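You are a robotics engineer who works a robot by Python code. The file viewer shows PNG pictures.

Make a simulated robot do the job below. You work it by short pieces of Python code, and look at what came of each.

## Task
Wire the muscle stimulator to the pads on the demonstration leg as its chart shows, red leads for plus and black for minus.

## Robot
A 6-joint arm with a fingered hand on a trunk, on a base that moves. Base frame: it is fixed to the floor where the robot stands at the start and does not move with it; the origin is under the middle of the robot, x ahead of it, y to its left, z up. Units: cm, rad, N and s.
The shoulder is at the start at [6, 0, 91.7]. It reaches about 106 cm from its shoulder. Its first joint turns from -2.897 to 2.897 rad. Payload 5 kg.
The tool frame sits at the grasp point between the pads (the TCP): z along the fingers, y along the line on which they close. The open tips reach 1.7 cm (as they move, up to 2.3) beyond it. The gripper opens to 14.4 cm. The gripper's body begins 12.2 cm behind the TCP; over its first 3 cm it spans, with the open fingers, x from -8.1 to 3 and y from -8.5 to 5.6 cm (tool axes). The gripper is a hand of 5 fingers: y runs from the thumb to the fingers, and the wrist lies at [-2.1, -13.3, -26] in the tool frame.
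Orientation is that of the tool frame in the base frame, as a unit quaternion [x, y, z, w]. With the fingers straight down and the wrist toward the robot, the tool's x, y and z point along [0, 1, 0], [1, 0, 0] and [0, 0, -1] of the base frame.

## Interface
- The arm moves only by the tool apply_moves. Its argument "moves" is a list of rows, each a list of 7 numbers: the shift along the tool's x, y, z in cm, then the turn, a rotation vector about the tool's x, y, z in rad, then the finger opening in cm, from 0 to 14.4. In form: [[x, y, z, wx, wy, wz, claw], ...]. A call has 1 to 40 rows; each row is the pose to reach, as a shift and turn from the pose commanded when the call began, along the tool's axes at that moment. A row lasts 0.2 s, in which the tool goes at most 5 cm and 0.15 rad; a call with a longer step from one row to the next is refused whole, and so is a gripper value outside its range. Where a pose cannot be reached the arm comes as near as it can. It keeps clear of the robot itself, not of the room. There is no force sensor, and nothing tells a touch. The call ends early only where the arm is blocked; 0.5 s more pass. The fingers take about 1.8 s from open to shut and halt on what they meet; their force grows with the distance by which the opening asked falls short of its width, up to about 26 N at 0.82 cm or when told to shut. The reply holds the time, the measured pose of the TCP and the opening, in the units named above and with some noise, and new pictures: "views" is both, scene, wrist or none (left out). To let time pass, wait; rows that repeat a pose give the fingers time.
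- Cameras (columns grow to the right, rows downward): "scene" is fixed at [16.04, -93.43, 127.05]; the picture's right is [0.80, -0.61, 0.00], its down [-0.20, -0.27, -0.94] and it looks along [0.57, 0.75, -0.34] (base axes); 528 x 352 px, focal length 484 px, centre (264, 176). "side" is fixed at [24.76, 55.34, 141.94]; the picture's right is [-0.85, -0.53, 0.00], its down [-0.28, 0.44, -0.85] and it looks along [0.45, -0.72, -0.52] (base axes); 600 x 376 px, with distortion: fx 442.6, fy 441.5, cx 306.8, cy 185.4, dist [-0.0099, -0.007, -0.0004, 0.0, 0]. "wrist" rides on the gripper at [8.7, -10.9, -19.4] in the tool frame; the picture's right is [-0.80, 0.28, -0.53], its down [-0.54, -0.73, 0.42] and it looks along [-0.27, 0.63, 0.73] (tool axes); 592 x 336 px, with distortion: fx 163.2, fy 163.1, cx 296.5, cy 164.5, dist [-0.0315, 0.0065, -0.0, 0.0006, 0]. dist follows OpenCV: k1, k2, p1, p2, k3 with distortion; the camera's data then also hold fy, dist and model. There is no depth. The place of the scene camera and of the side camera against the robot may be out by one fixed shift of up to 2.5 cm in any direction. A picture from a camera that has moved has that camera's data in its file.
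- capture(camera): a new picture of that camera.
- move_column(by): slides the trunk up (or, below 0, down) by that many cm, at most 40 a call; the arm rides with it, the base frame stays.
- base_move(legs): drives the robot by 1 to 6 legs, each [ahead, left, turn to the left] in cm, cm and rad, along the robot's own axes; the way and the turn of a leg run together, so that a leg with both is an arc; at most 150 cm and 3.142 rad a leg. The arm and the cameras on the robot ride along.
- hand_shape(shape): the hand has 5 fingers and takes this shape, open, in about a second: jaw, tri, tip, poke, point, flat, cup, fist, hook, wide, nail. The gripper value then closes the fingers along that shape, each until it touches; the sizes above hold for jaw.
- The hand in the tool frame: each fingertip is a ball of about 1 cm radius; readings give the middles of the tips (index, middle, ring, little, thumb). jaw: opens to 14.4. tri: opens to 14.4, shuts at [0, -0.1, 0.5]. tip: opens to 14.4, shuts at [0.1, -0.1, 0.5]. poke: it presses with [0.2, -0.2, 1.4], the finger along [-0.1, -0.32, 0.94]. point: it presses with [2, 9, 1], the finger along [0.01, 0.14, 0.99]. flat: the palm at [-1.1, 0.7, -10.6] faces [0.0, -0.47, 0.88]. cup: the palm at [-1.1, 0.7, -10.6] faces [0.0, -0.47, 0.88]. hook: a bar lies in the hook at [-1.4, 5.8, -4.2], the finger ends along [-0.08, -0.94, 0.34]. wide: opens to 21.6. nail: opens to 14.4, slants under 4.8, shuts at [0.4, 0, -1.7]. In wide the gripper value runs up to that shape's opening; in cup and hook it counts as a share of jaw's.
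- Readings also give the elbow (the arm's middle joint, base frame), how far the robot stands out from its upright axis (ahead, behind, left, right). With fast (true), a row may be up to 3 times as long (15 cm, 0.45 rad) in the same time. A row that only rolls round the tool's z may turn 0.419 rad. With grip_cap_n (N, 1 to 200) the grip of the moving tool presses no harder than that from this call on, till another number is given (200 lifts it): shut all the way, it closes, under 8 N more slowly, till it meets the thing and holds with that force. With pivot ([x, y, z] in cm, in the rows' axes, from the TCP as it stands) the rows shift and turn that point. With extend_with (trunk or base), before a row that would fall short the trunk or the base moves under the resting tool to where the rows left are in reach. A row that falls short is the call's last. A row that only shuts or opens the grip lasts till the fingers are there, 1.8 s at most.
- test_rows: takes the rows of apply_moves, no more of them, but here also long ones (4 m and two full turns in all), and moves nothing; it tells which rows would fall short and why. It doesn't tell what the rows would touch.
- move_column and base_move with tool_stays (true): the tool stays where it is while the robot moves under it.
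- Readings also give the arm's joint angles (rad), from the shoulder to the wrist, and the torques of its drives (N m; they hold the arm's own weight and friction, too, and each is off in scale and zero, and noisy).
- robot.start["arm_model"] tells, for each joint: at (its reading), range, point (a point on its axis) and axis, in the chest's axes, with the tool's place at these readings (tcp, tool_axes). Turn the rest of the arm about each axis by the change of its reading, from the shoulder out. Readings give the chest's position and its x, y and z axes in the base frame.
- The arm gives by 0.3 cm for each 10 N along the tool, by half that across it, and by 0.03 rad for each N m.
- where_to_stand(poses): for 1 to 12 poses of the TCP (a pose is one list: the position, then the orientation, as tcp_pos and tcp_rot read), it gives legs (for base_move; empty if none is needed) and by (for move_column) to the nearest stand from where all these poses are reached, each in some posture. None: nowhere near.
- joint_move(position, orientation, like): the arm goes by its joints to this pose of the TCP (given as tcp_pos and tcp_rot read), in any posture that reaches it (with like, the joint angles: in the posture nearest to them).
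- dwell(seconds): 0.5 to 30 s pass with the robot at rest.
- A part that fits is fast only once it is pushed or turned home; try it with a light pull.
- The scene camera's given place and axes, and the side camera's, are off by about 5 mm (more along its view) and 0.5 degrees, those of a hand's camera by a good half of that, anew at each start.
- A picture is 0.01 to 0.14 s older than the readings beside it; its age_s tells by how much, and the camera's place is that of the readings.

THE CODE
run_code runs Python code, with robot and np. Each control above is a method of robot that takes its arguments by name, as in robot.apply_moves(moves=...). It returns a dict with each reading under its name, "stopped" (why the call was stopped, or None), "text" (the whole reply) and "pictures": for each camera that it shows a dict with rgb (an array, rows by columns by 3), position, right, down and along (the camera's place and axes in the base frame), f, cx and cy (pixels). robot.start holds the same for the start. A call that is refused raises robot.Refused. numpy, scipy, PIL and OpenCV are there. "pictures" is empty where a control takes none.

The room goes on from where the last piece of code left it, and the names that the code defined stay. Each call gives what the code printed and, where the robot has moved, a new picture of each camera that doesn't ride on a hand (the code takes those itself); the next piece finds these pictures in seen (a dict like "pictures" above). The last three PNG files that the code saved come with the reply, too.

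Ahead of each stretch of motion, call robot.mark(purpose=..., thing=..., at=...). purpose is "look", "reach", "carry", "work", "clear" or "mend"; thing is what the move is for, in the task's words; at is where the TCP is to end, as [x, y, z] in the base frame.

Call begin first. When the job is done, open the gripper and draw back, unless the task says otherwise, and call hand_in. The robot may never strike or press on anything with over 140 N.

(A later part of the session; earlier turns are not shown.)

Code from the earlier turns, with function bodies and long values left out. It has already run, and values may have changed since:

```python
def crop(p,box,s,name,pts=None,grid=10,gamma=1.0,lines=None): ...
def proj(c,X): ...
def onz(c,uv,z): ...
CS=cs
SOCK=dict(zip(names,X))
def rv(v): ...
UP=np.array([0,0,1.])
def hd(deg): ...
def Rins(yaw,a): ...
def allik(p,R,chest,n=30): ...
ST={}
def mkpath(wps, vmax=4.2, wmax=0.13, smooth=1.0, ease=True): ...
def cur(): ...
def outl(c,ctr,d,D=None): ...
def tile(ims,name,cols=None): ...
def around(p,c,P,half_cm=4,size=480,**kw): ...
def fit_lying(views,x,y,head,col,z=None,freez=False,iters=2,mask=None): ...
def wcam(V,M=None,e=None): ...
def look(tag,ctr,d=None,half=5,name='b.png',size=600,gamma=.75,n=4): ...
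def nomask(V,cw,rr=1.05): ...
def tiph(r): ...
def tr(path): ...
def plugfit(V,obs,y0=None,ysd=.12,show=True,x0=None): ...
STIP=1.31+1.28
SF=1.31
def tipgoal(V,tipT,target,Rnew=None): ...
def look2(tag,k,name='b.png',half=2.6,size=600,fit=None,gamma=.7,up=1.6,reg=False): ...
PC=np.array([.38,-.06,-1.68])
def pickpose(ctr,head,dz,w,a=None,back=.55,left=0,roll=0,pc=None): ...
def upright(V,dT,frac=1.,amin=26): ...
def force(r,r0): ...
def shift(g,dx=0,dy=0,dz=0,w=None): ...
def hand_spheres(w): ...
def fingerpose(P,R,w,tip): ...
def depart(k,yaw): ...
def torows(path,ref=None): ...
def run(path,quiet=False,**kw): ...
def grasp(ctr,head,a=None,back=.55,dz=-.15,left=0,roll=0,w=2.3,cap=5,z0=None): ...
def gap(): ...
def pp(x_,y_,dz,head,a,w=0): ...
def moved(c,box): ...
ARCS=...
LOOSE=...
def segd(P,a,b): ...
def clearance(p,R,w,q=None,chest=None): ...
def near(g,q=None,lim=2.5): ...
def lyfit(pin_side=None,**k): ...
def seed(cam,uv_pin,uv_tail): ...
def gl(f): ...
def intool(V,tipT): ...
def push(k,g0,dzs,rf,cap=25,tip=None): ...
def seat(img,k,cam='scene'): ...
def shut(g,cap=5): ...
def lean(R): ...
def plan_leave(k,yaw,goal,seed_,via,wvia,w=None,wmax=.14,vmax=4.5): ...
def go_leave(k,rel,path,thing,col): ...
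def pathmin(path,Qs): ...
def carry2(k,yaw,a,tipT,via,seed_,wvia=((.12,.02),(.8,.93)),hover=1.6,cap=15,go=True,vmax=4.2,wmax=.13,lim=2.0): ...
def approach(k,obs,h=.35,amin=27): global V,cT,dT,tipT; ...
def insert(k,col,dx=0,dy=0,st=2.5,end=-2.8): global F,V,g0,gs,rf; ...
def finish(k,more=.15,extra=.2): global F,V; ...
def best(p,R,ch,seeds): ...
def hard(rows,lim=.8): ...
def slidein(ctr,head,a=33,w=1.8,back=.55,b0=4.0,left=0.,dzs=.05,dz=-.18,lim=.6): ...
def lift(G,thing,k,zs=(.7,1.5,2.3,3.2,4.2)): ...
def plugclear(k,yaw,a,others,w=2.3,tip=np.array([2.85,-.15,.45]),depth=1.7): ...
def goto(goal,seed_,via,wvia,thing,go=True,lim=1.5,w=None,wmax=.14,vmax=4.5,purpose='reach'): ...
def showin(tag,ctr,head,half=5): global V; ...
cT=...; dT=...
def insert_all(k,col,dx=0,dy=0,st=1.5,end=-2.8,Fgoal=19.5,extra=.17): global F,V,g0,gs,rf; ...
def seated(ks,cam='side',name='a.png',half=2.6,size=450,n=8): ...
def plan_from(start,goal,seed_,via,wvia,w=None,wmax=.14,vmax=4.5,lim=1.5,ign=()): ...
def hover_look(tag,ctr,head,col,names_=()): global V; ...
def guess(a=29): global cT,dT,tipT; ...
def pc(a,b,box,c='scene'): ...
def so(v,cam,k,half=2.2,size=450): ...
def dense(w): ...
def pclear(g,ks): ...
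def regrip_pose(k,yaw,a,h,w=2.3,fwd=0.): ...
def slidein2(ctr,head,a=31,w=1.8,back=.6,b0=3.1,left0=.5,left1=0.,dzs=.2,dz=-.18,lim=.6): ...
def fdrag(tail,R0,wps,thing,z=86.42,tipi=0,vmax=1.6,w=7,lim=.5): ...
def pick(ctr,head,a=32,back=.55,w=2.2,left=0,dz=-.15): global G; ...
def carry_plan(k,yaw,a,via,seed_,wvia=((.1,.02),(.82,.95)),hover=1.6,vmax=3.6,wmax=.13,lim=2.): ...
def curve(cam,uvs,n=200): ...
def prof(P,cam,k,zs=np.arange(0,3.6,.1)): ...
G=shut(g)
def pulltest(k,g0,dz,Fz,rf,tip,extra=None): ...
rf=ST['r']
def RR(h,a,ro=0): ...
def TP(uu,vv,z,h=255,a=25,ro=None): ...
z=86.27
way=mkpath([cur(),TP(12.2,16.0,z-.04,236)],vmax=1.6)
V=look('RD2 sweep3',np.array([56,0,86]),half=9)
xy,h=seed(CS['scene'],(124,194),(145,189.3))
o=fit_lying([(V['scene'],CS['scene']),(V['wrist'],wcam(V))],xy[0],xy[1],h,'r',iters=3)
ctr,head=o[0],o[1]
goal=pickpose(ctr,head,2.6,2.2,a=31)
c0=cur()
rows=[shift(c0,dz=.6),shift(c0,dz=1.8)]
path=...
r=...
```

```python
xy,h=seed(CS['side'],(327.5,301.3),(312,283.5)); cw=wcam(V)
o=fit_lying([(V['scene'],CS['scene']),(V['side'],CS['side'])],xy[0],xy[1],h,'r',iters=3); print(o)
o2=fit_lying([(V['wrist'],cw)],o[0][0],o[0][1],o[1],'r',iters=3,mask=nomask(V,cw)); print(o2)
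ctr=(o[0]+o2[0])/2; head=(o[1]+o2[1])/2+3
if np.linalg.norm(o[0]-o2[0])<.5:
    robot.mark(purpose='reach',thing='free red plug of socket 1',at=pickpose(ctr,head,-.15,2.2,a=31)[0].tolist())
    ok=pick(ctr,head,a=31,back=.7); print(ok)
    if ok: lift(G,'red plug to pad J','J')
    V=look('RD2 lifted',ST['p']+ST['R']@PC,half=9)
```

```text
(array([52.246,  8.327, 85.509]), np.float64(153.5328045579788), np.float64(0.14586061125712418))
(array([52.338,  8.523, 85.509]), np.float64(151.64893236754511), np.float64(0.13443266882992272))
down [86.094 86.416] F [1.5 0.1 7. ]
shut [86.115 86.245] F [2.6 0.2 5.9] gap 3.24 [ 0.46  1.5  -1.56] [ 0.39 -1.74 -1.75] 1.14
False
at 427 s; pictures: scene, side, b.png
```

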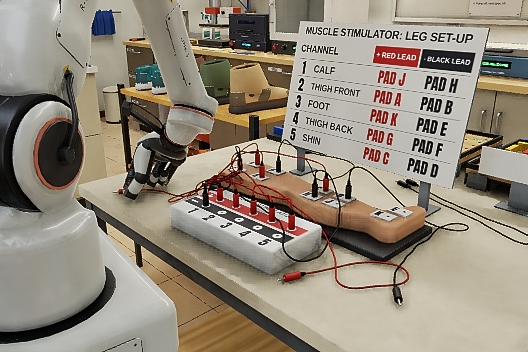

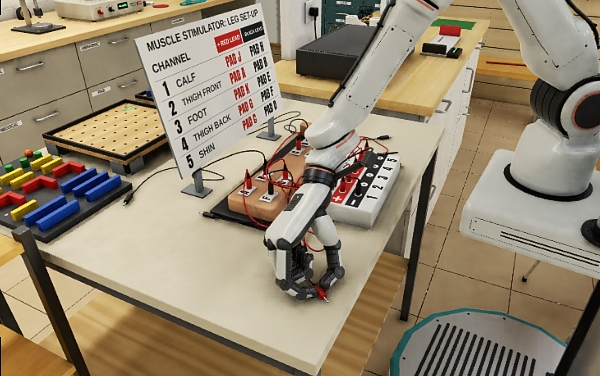

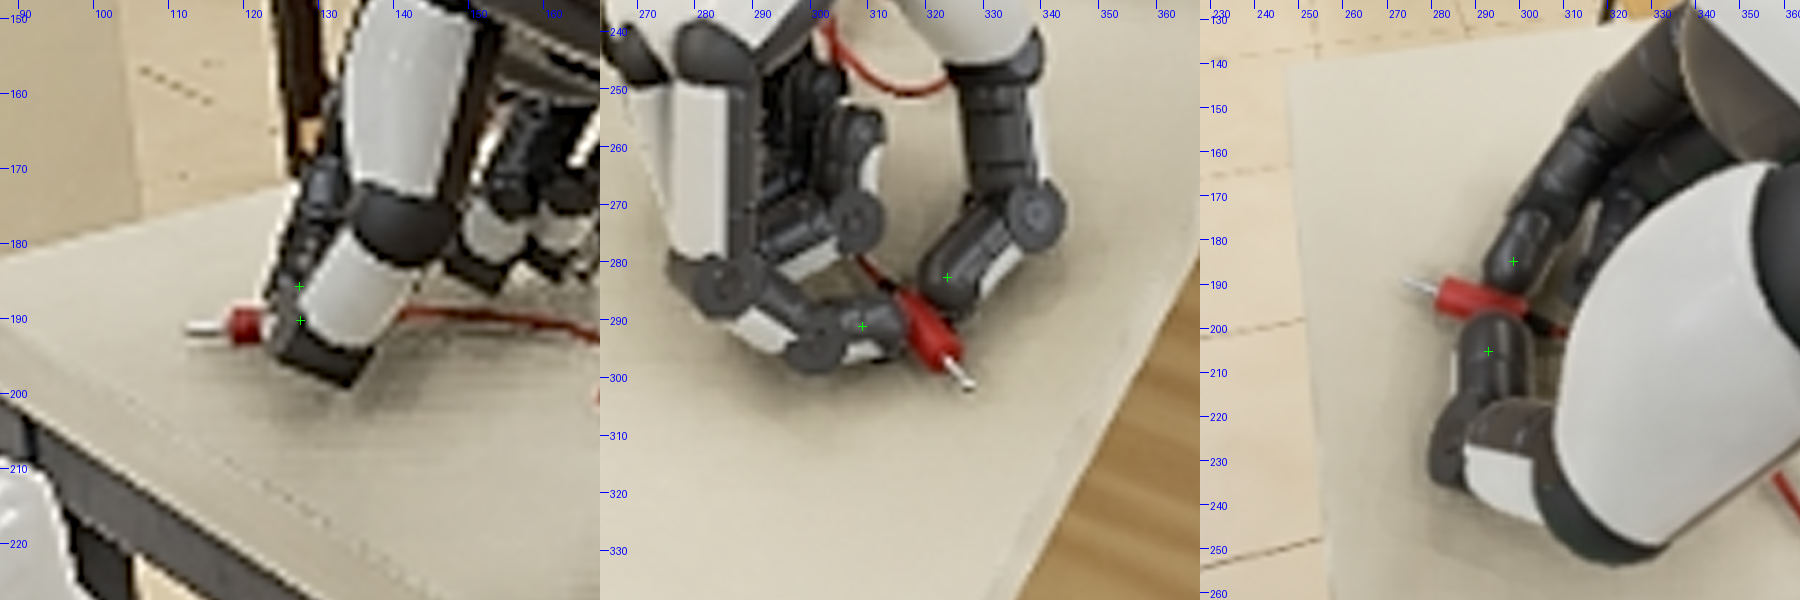

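```python
G=shift(G,dz=.06); r=run([G,G],quiet=True,grip_cap_n=9); print(gap(),tiph(r))
if 2.45<gap()<3.0: lift(G,'red plug to pad J','J')
V=look('RD2 lifted',ST['p']+ST['R']@PC,half=9)
oth=['H','D','C','R5','R4']
for yaw in (30,40,50,60,70): 
    Ri=Rins(yaw,28); g_=(SOCK['J']+[0,0,-1.8]-Ri@np.array([2.85,-.15,.35]),Ri,2.3)
    print(yaw,{o:round(v_,1) for o,v_ in plugclear('J',yaw,28,oth).items()},near(g_,None,1.5),best(g_[0],Ri,ST['chest'],[[.4,.5,0,2,-1.5,-1.7,-.2]]))
```

```text
2.55 [86.039 86.238]
t 429.1 tcp [52.42, 8.24, 88.62] err [-0.07 -0.2  -0.16] open 0.37 q [-0.65, 0.46, 0.0, 2.07, -1.53, -0.83, 1.87] tau2 -26.8 tips [0.48, 1.09, -1.56] [0.28, -1.43, -1.8]
gap 2.52
30 {'H': np.float64(1.9), 'D': np.float64(2.7), 'C': np.float64(4.9), 'R5': np.float64(2.8), 'R4': np.float64(4.4)} {'leg': (0.3, 0), 'arcH': (0.0, 10), 'arcR3': (0.7, 3)} [[0.41, 0.56, 0.0, 2.09, -1.38, -1.51, -0.3]]
40 {'H': np.float64(2.4), 'D': np.float64(2.4), 'C': np.float64(5.3), 'R5': np.float64(3.3), 'R4': np.float64(4.6)} {'leg': (0.3, 0), 'toe': (1.4, 8), 'arcH': (-1.1, 10), 'arcR3': (0.3, 3)} [[0.41, 0.63, 0.0, 1.95, -1.49, -1.64, -0.21]]
50 {'H': np.float64(2.8), 'D': np.float64(2.0), 'C': np.float64(5.7), 'R5': np.float64(3.5), 'R4': np.float64(4.8)} {'leg': (0.3, 0), 'toe': (1.4, 8), 'arcH': (-1.6, 10), 'arcR3': (0.4, 3)} [[0.4, 0.71, 0.0, 1.8, -1.56, -1.79, -0.12]]
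60 {'H': np.float64(3.2), 'D': np.float64(1.6), 'C': np.float64(6.1), 'R5': np.float64(3.6), 'R4': np.float64(5.5)} {'leg': (0.3, 0), 'arcH': (-0.6, 11), 'arcR3': (0.7, 3)} [[0.37, 0.79, 0.0, 1.64, -1.59, -1.96, -0.03]]
70 {'H': np.float64(3.6), 'D': np.float64(1.2), 'C': np.float64(6.1), 'R5': np.float64(3.9), 'R4': np.float64(6.4)} {'leg': (0.3, 0), 'plugD': (1.1, 6), 'arcH': (0.0, 11), 'arcR3': (1.2, 3)} [[0.34, 0.87, 0.0, 1.48, -1.59, -2.14, 0.06]]
at 429 s; pictures: scene, side, b.png
```

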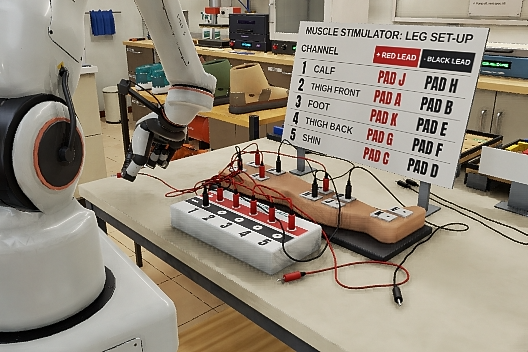

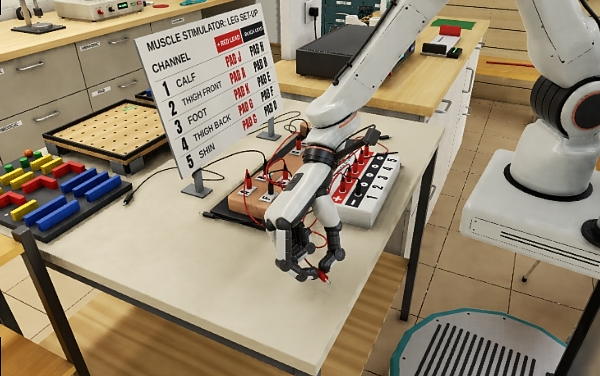

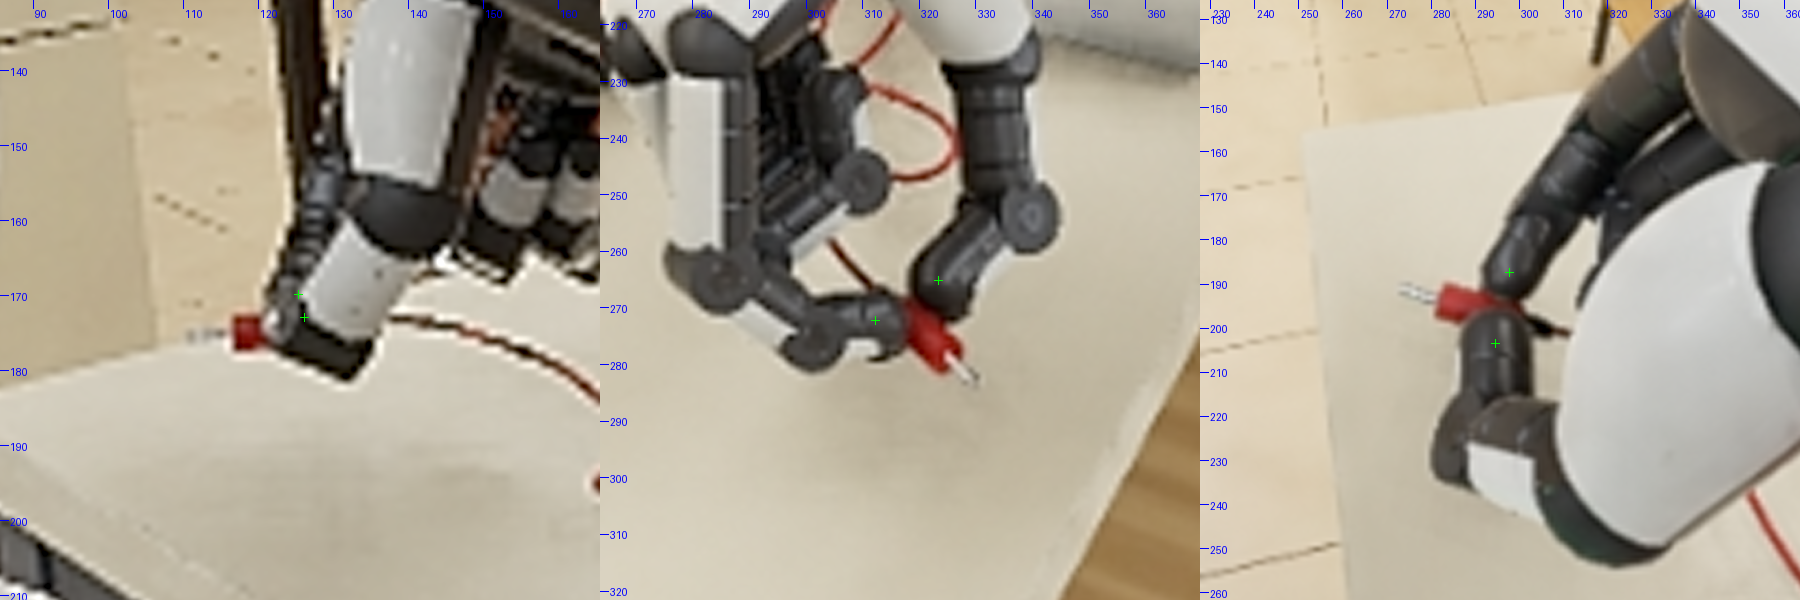

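```python
LOOSE.pop('RD2'); guess(24); svH=ARCS.pop('H')
path=carry_plan('J',48,28,[(.15,(55,7,98.5)),(.42,(66,-4,106)),(.7,(72,-21,107)),(.9,(75.5,-32,105))],[0.4,0.6,0,1.85,-1.56,-1.7,-0.12],hover=7.5,lim=1.5)
ARCS['H']=svH
if path:
    r=run(path,grip_cap_n=18); print(gap())
    V=look2('J high','J',fit=(cT,dT),up=4.5,half=7,reg=True)
    crop(V['side'],(200,70,410,255),6,'a.png',gamma=.85,grid=20)
```

```text
rows 20 margin [2.22 1.55 0.46 1.34 0.98 1.14] q6 [-0.84 -1.88] qend [ 0.4   0.51  0.    1.84 -1.5  -1.88  0.07]
  near: {}
at depth {'leg': (0.6, 0), 'toe': (1.6, 8), 'plugD': (1.8, 6), 'arcR3': (0.6, 3)}
every row is in reach
t 433.6 tcp [77.5, -33.07, 100.6] err [-0.09 -0.14 -0.05] open 0.24 q [0.4, 0.5, 0.0, 1.84, -1.5, -1.88, 0.06] tau2 -28.1 tips [0.56, 0.97, -1.47] [0.37, -1.53, -1.82]
2.5
e [-0.083  0.075  0.037  0.001 -0.001  0.002] {'B2': [-0.0, 0.2], 'B3': [0.0, 0.1], 'B4': [0.1, -0.1], 'B5': [-0.1, -0.2], 'E': [0.4, -0.1], 'K': [-0.3, 0.1]}
tip - socket by last fit [-0.158 -0.079  7.49 ]
at 434 s; pictures: scene, side, b.png, a.png
```

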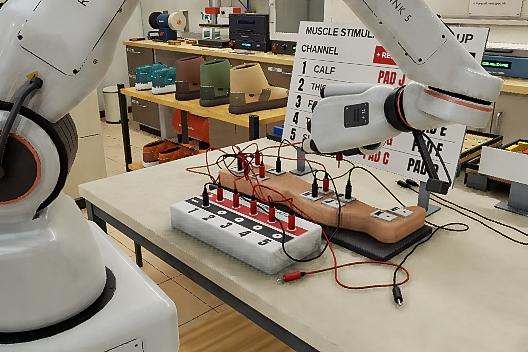

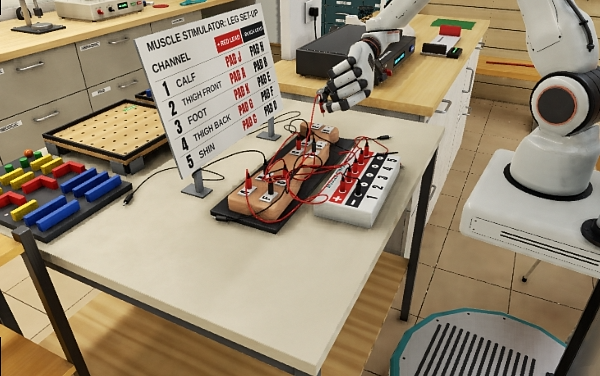

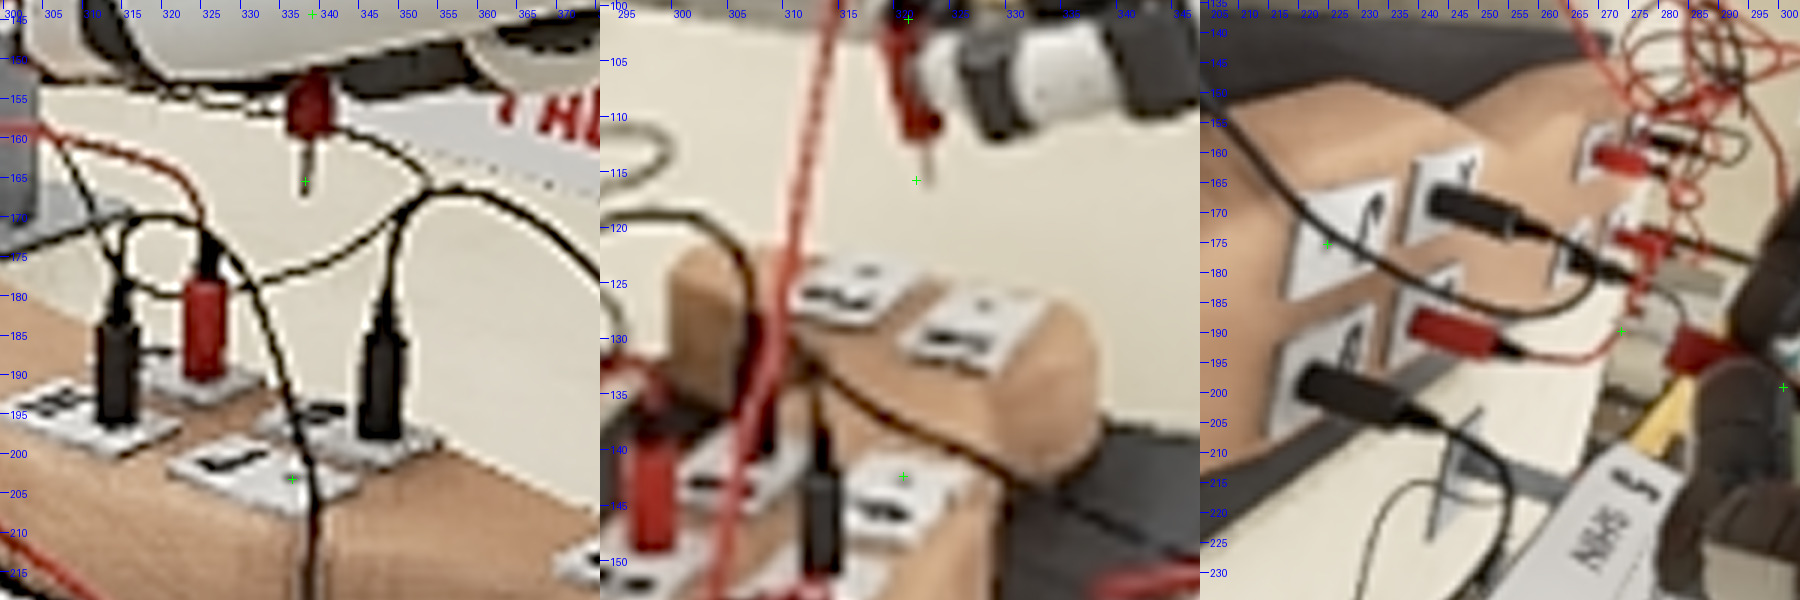

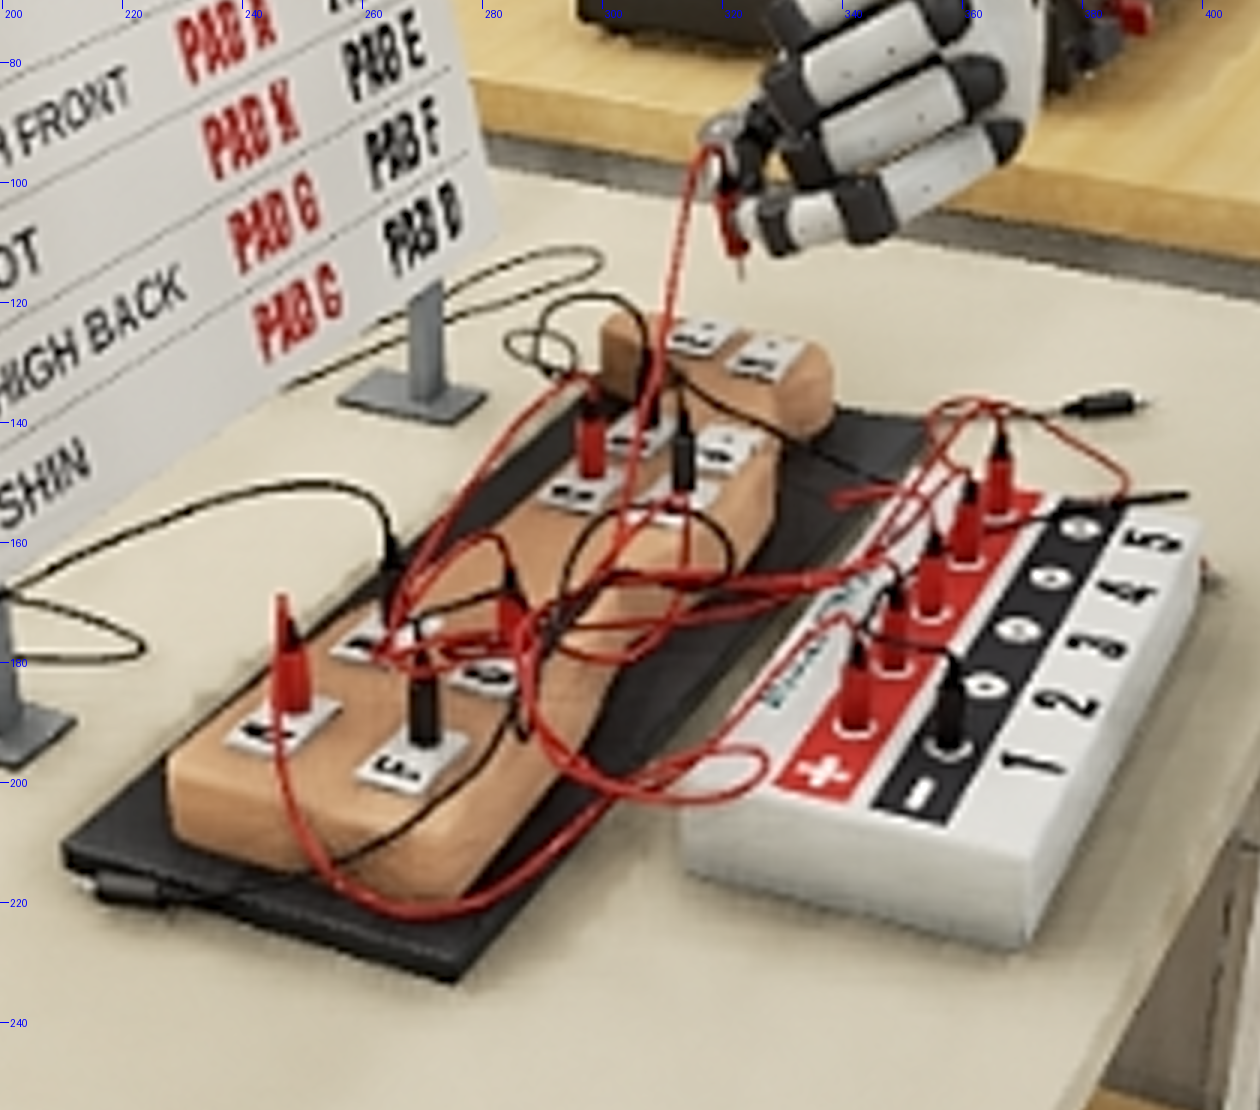

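```python
cw=wcam(V)
cs=curve(None,[(315,174),(317,170.5),(321,170),(326,173),(331,180),(335,190),(338,200),(338.7,208),(338,218)])
cwv=curve(None,[(263,175),(269,181),(266,185.5),(257,187),(245,185),(233,179),(220,169),(210,157),(204,149)])
csd=curve(None,[(313,138),(311.5,131),(314,134),(320,137),(328,141),(337,146),(347,150)])
for u_ in cs[::20]:
    zz=np.linspace(87,99,241); P=np.array([onz(CS['scene'],u_,z) for z in zz]); d=np.array([np.linalg.norm(cwv-proj(cw,p),axis=1).min()+np.linalg.norm(csd-proj(CS['side'],p),axis=1).min() for p in P]); i=d.argmin(); print(u_.round(1),(P[i]-SOCK['J']).round(2),d[i].round(2))
obs=[('scene',STIP,(337.6,167.3),.3),('scene',SF,(338.2,159.9),.3),('side',STIP,(323.1,116.2),.4),('side',SF,(322.5,111.6),.3),('side',0,(321.2,106.3),.6),('wrist',SF,(282,192.5),.6)]
c_,d_,t_=plugfit(V,obs)
e=V['e']; R=rv(e[3:])@V['R']; p=V['p']+e[:3]
tile([around(V[c],cc,p+R@(c_+d_*.8),2.6,600,lines=outl(cc,p+R@c_,R@d_),gamma=.7,grid=5) for c,cc in [('scene',CS['scene']),('side',CS['side']),('wrist',cw)]],'b.png')
```

```text
[315. 174.] [-0.65  5.41  4.42] 1.1
[316.6 171.2] [-0.39  5.27  4.97] 1.1
[319.4 170.2] [-0.07  4.84  5.22] 0.41
[323.1 171.2] [0.37 4.3  5.07] 1.7
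[327.1 174.5] [0.77 3.59 4.52] 0.59
[331.1 180.2] [0.93 2.62 3.62] 0.38
[334.3 188.2] [0.67 1.44 2.42] 1.14
[336.9 196.3] [0.18 0.19 1.32] 1.17
[338.3 203.5] [-0.66 -1.07  0.52] 0.65
[338.5 210.4] [-1.45 -1.97 -0.33] 0.56
centre [ 0.753 -0.237 -0.723] a 17.0 side 4.6 tip tool [ 3.222 -0.029  0.031] res [ 0.4  0.5  0.2 -1.4  0.8 -0.2  0.6  0.5 -0.3  0.4  0.4  1.  -0.8 -1. ] 
  world tip [ 76.464 -34.131  97.776] dir [-0.182 -0.091 -0.979]
at 434 s; pictures: b.png
```

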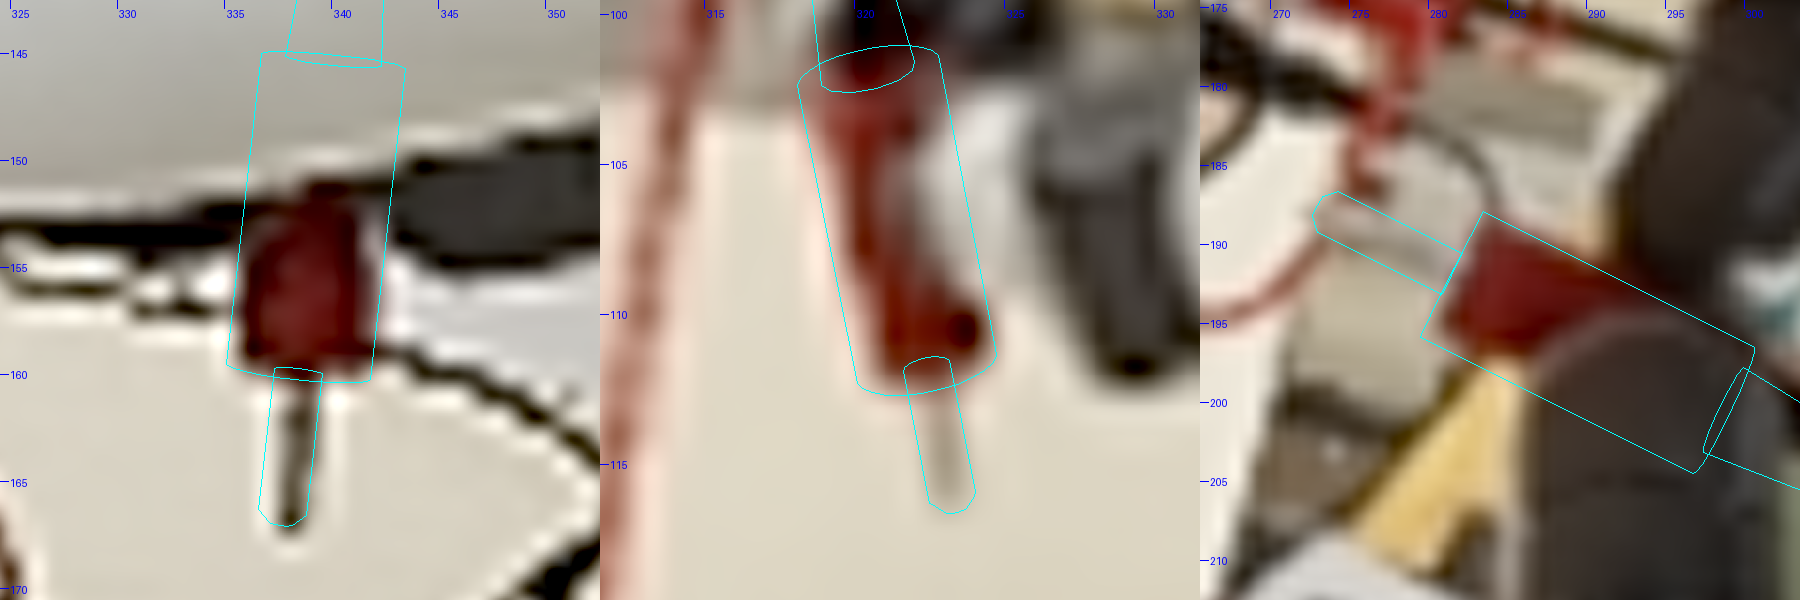

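```python
cT,dT,tipT=c_,d_,t_
Rn=upright(V,dT,amin=21)
TG=lambda d,z,hh=155:tipgoal(V,tipT,SOCK['J']+d*hd(hh)+[0,0,z],Rn)
rows=mkpath([cur(),TG(1.4,3.2),TG(1.4,.45)],vmax=2.0)+mkpath([TG(1.4,.45),TG(-2.3,.42,150)],vmax=.9)+mkpath([TG(-2.3,.42,150),TG(0,.42)],vmax=1.0)
svH=ARCS.pop('H'); print(near(TG(-2.3,.42,150),ST['q']),near(shift(TG(0,.42),dz=-2.2,w=2.3),ST['q'])); ARCS['H']=svH
if hard(rows,.6):
    robot.mark(purpose='carry',thing='red plug to pad J, nudging a cord off the hole',at=rows[-1][0].tolist())
    r=run(rows); V=look2('J near','J',fit=(cT,dT),up=1.2,half=3.2,reg=True)
```

```text
hand lean 21.0, roll -4.2
{'plugD': (1.4, 0), 'arcD': (1.8, 6)} {'stim': (1.9, 3), 'leg': (0.3, 0), 'toe': (1.8, 8), 'plugH': (2.4, 0), 'plugD': (1.8, 6), 'arcB1': (2.2, 3), 'arcR3': (-0.1, 3)}
t 438.3 tcp [77.63, -33.0, 93.86] err [-0.02 -0.18 -0.01] open 0.29 q [0.42, 0.64, 0.0, 1.89, -1.48, -1.78, -0.28] tau2 -28.4 tips [0.51, 1.13, -1.59] [0.44, -1.39, -1.6]
e [-0.13   0.121 -0.007  0.001  0.002 -0.002] {'B3': [0.0, 0.0], 'B4': [0.0, 0.0], 'K': [0.0, -0.1]}
tip - socket by last fit [0.014 0.005 0.414]
at 438 s; pictures: scene, side, b.png
```

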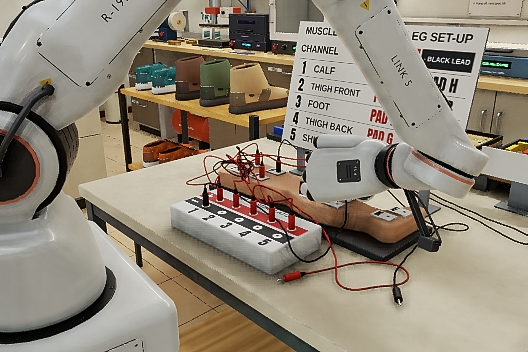

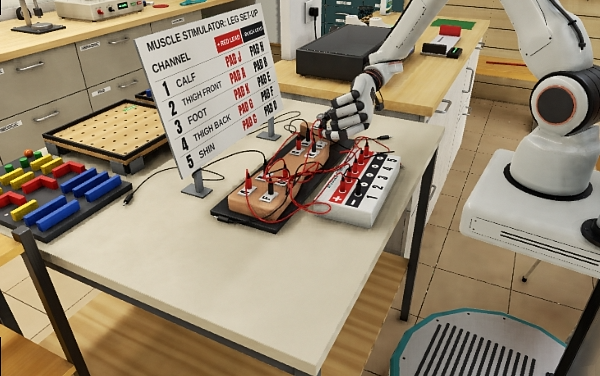

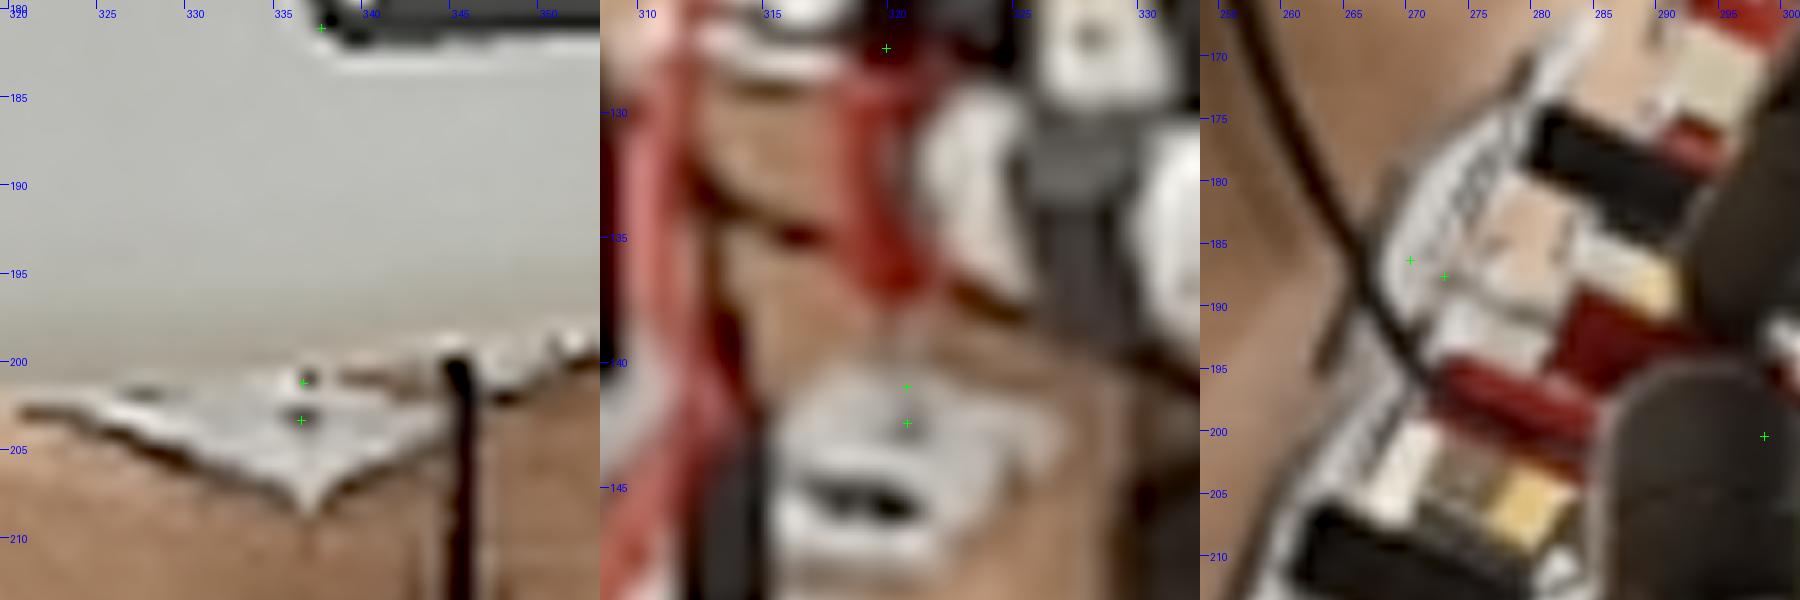

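```python
print(insert_all('J','red',dx=-.09,dy=0,st=1.0,end=-2.6))
```

```text
lean of plug 4.2 deg
first F [ 0.7 -0.2  4. ] [-0.1   0.03 -0.36]
dz -2.60 F [ 1.5 -0.1 15.2] tip-sock [-0.14 -0.18 -1.56] tiph-sock [1.48 2.28] gap 2.59
dz -2.84 F [ 1.   0.5 19.3] tip-sock [-0.14 -0.34 -1.9 ] tiph-sock [0.93 2.1 ] gap 2.51
pull F [ 4.3 -1.5 -3.1] tip-sock [-0.25 -0.2  -1.61] gap 2.29
True
at 442 s; pictures: scene, side, b.png
```

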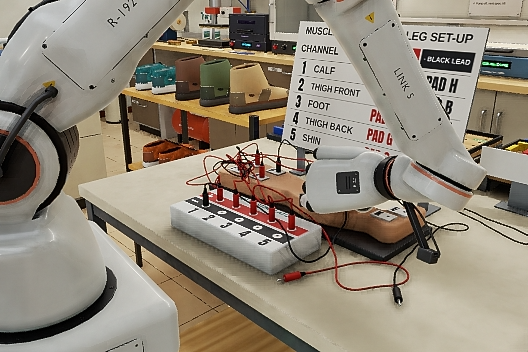

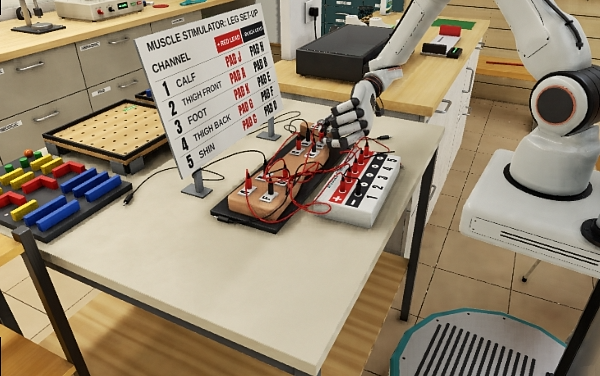

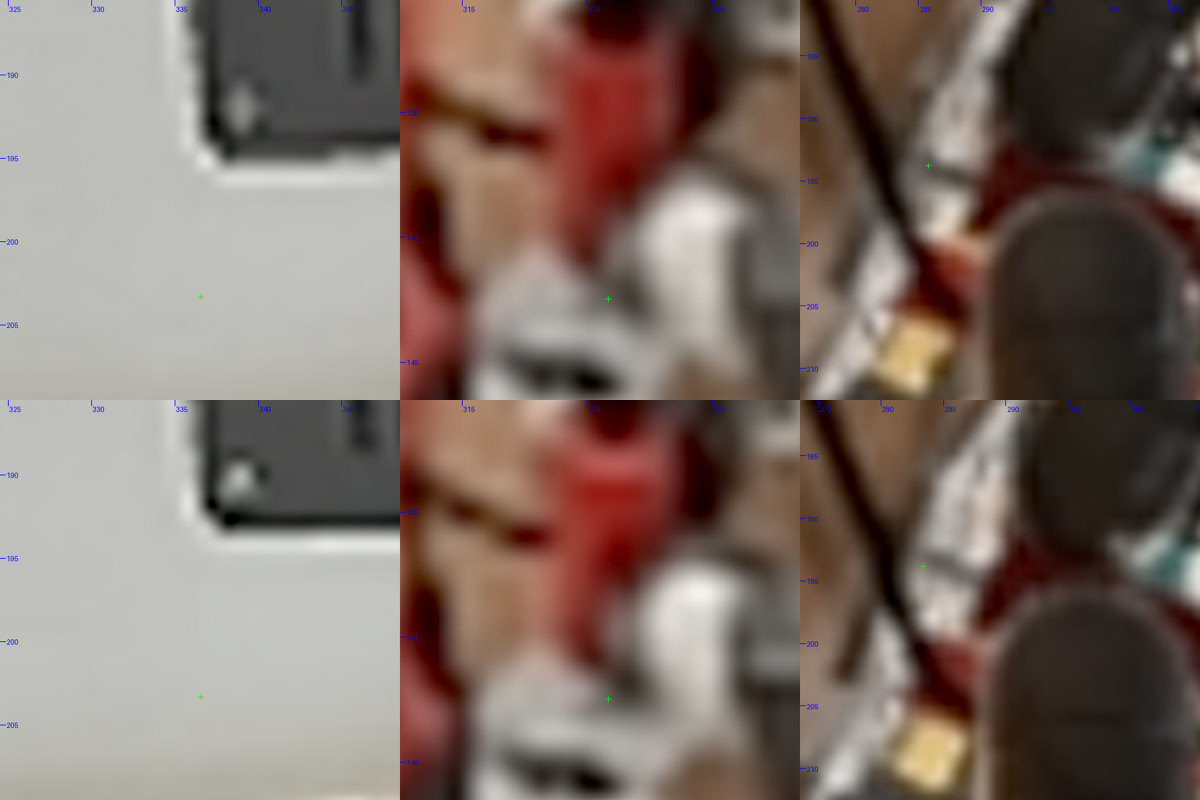

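```python
S=V['side']; zs=np.arange(1.6,3.8,.1)
for k in ['C','J','R3']: print(k,prof(S,'side',k,zs).round(0).astype(int).tolist())
cw=wcam(V)
tile([around(S,CS['side'],SOCK['J']+[0,0,1.5],2.6,600,lines=outl(CS['side'],SOCK['J']+[0,0,SF],-UP)[:2],gamma=.8,grid=5),around(V['wrist'],cw,SOCK['J']+[0,0,1.5],3,600,lines=outl(cw,SOCK['J']+[0,0,SF],-UP)[:2],gamma=.6,grid=5)],'b.png')
ft=np.array(ST['r']['fingertips'])[[0,4]]@ST['R'].T+ST['p']-SOCK['J']; print(ft, ft@hd(48), ft@hd(138), lean(ST['R']))
```

```text
C [134, 135, 135, 135, 134, 132, 126, 107, 89, 70, 53, 35, 27, 23, 19, 20, 21, 25, 42, 58, 71, 78]
J [73, 82, 91, 100, 108, 116, 121, 122, 124, 133, 144, 156, 127, 91, 55, 45, 34, 24, 19, 14, 12, 17]
R3 [146, 147, 145, 141, 136, 130, 124, 118, 92, 66, 46, 38, 29, 26, 26, 25, 27, 28, 37, 57, 77, 104]
[[-1.42   0.3    1.272]
 [ 0.186 -1.246  2.154]] [-0.727 -0.801] [ 1.256 -0.972] 22.047235307339637
at 442 s; pictures: b.png
```

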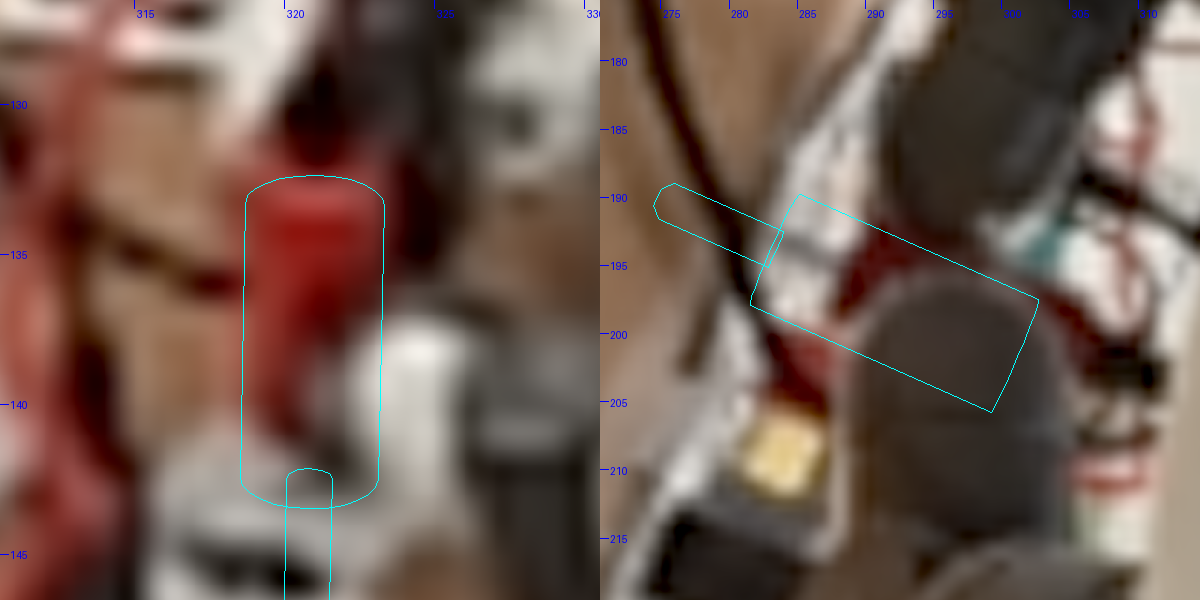

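```python
n=ST['neutral']; g=regrip_pose('J',48,29,2.65,fwd=-.3)
e=V.get('e',np.zeros(6)); g=shift(g,.1,0.02)     # standing offset of the arm here
print(pclear(g,['H','D']),pclear(shift(g,dz=-1.4),['H','D']))
robot.mark(purpose='mend',thing='red plug pressed home in pad J',at=shift(g,dz=-1.3)[0].tolist())
r=run([n,shift(n,w=2.3),shift(n,w=2.3)]+mkpath([shift(n,w=2.3),g],vmax=.7),quiet=True)
ft=np.array(ST['r']['fingertips'])[[0,4]]@ST['R'].T+ST['p']-SOCK['J']; print(ft[:,2], ft@hd(48), ft@hd(138))
rf=r; ST['rf']=r
V=look2('J regrip','J',up=1.5,half=2.8,reg=True)
```

```text
{'H': 2.42, 'D': 1.72} {'H': 2.38, 'D': 1.64}
[2.711 2.922] [-0.298 -0.373] [ 2.401 -2.078]
e [-0.119  0.056 -0.05   0.002  0.001  0.004] {'B3': [0.1, -0.4], 'B4': [-0.0, 0.2], 'E': [0.2, -0.1], 'K': [-0.2, 0.1]}
at 445 s; pictures: scene, side, b.png
```

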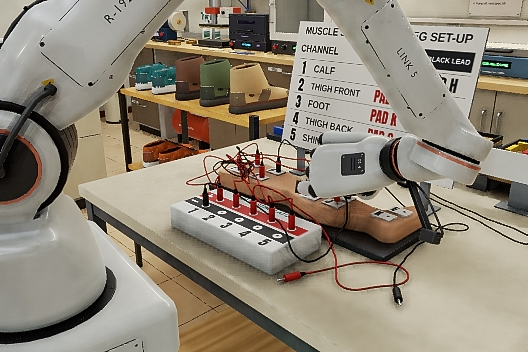

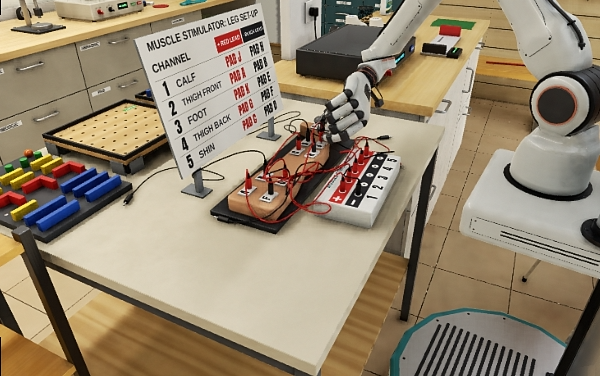

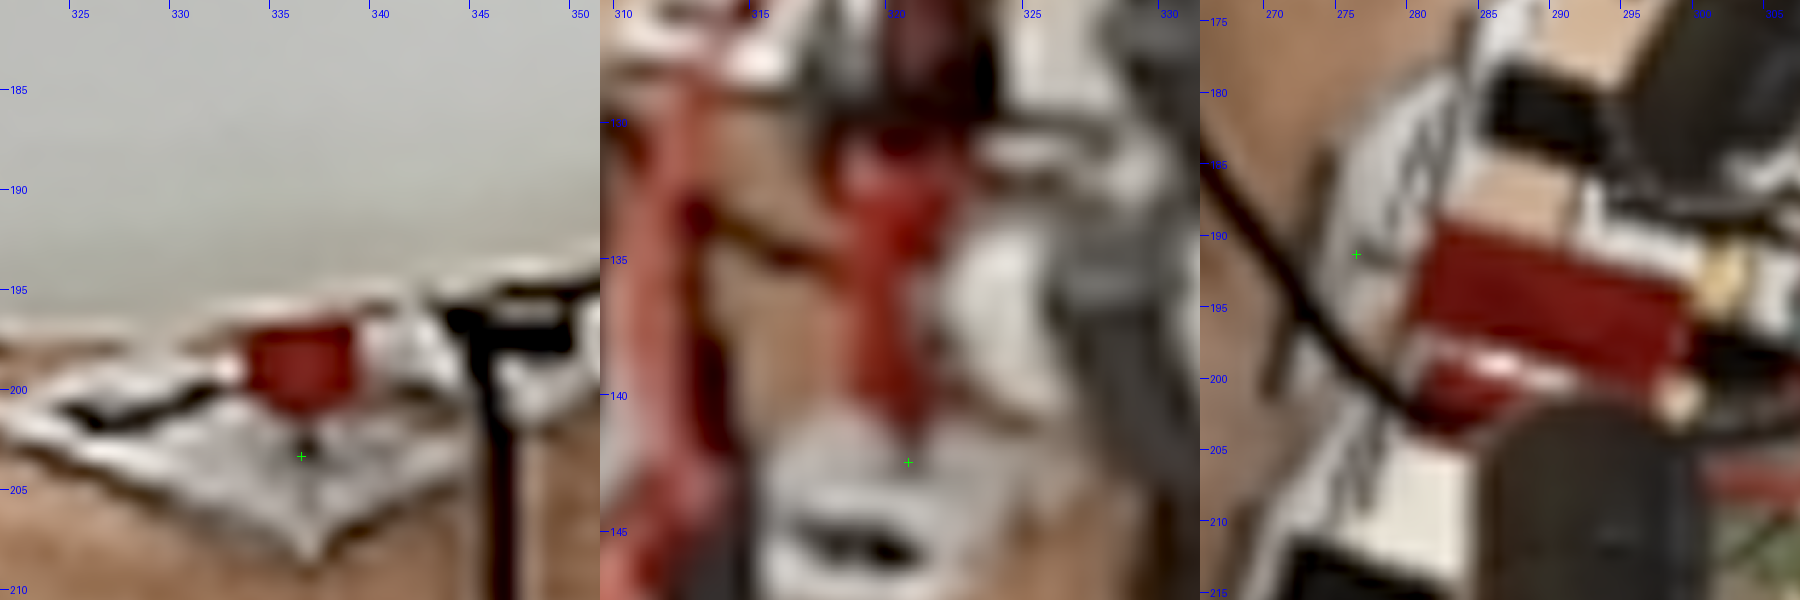

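```python
g=shift(g,*(.17*hd(318)+.12*hd(48))[:2])
r=run([g,shift(g,w=0)],quiet=True,grip_cap_n=25); print(gap(),force(r,rf).round(1),tiph(r)-SOCK['J'][2])
tipT=ST['R'].T@(SOCK['J']+[0,0,-.72]-ST['p']); g0=shift(g,w=0)
F=push('J',g0,(-.3,-.65,-1.0,-1.25),rf,tip=tipT)
V=look2('J repress','J',up=1.5,half=2.6)
```

```text
2.6 [-0.9  1.4 -1.8] [2.629 2.913]
dz -1.25 F [-3.3  3.9 12.3] tip-sock [-0.12 -0.06 -1.59] tiph-sock [1.69 2.07] gap 2.63
at 448 s; pictures: scene, side, b.png
```

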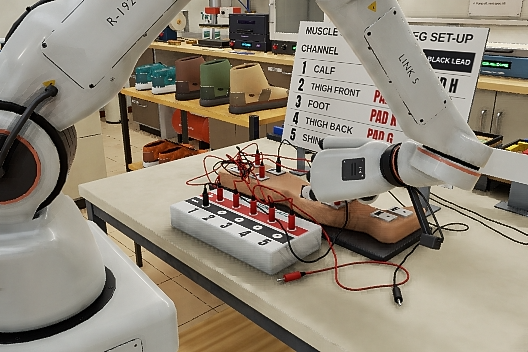

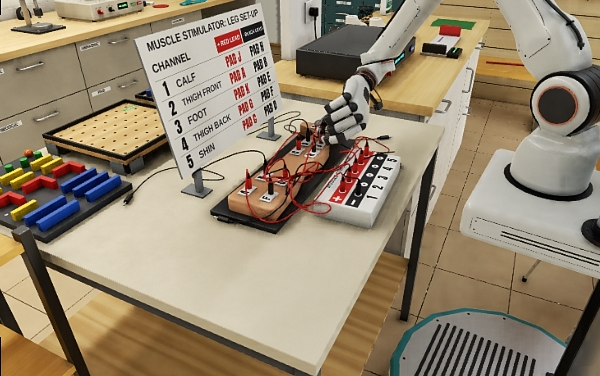

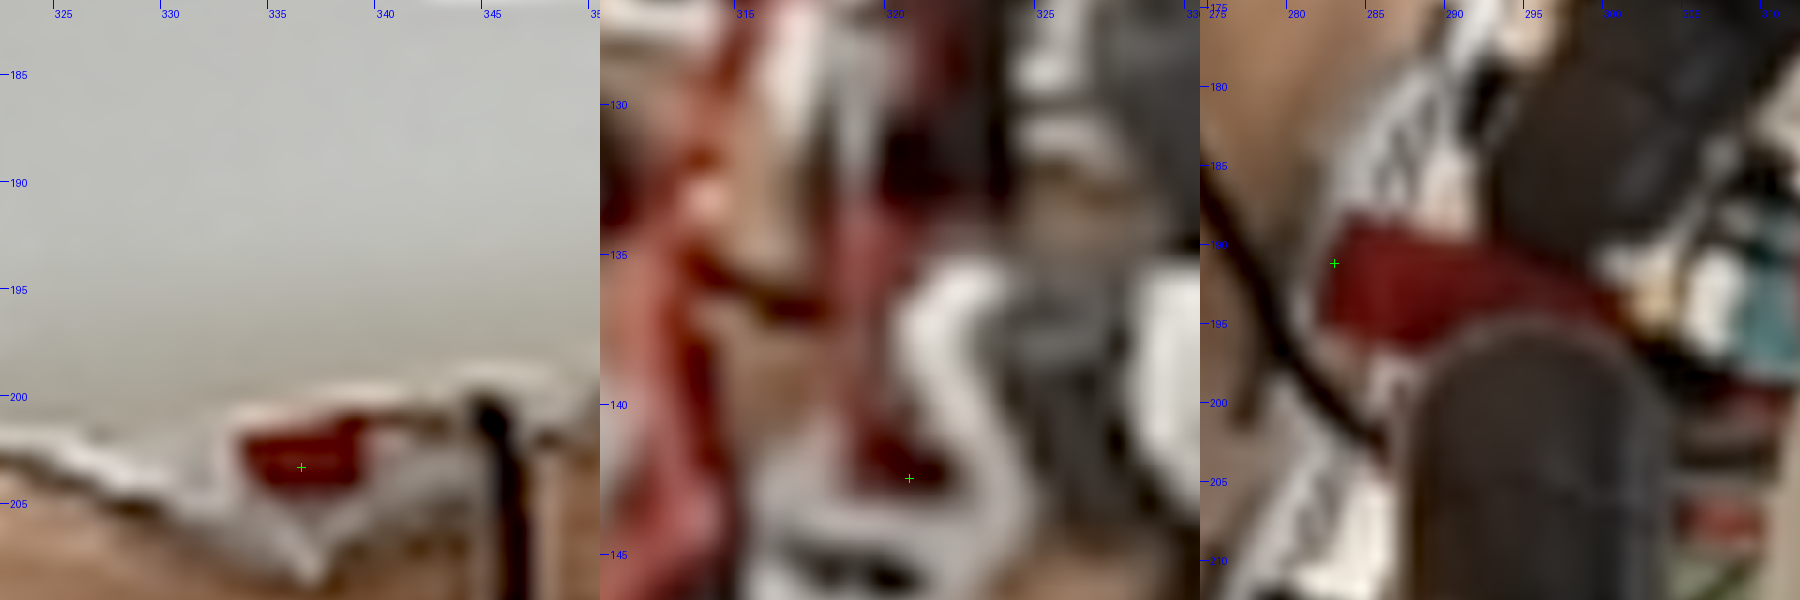

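```python
g0=shift(g0,-.05,.06); F=push('J',g0,(-1.5,),rf,tip=tipT)
pulltest('J',g0,-1.5,F[2],rf,tipT)
V=look2('J pull','J',up=1.5,half=2.6)
S=V['side']
for k in ['C','J']: print(k,prof(S,'side',k,zs).round(0).astype(int).tolist())
```

```text
dz -1.50 F [-2.9  1.8 16.4] tip-sock [-0.15 -0.08 -1.63] tiph-sock [1.65 2.18] gap 2.67
pull F [-1.1 -0.3 -4.4] tip-sock [-0.19 -0.01 -1.37] gap 2.71
C [134, 134, 134, 134, 133, 131, 125, 106, 86, 68, 52, 35, 27, 24, 20, 21, 22, 26, 42, 58, 71, 78]
J [183, 146, 108, 84, 83, 82, 76, 64, 52, 40, 28, 16, 12, 10, 8, 8, 9, 12, 21, 30, 38, 45]
at 449 s; pictures: scene, side, b.png
```

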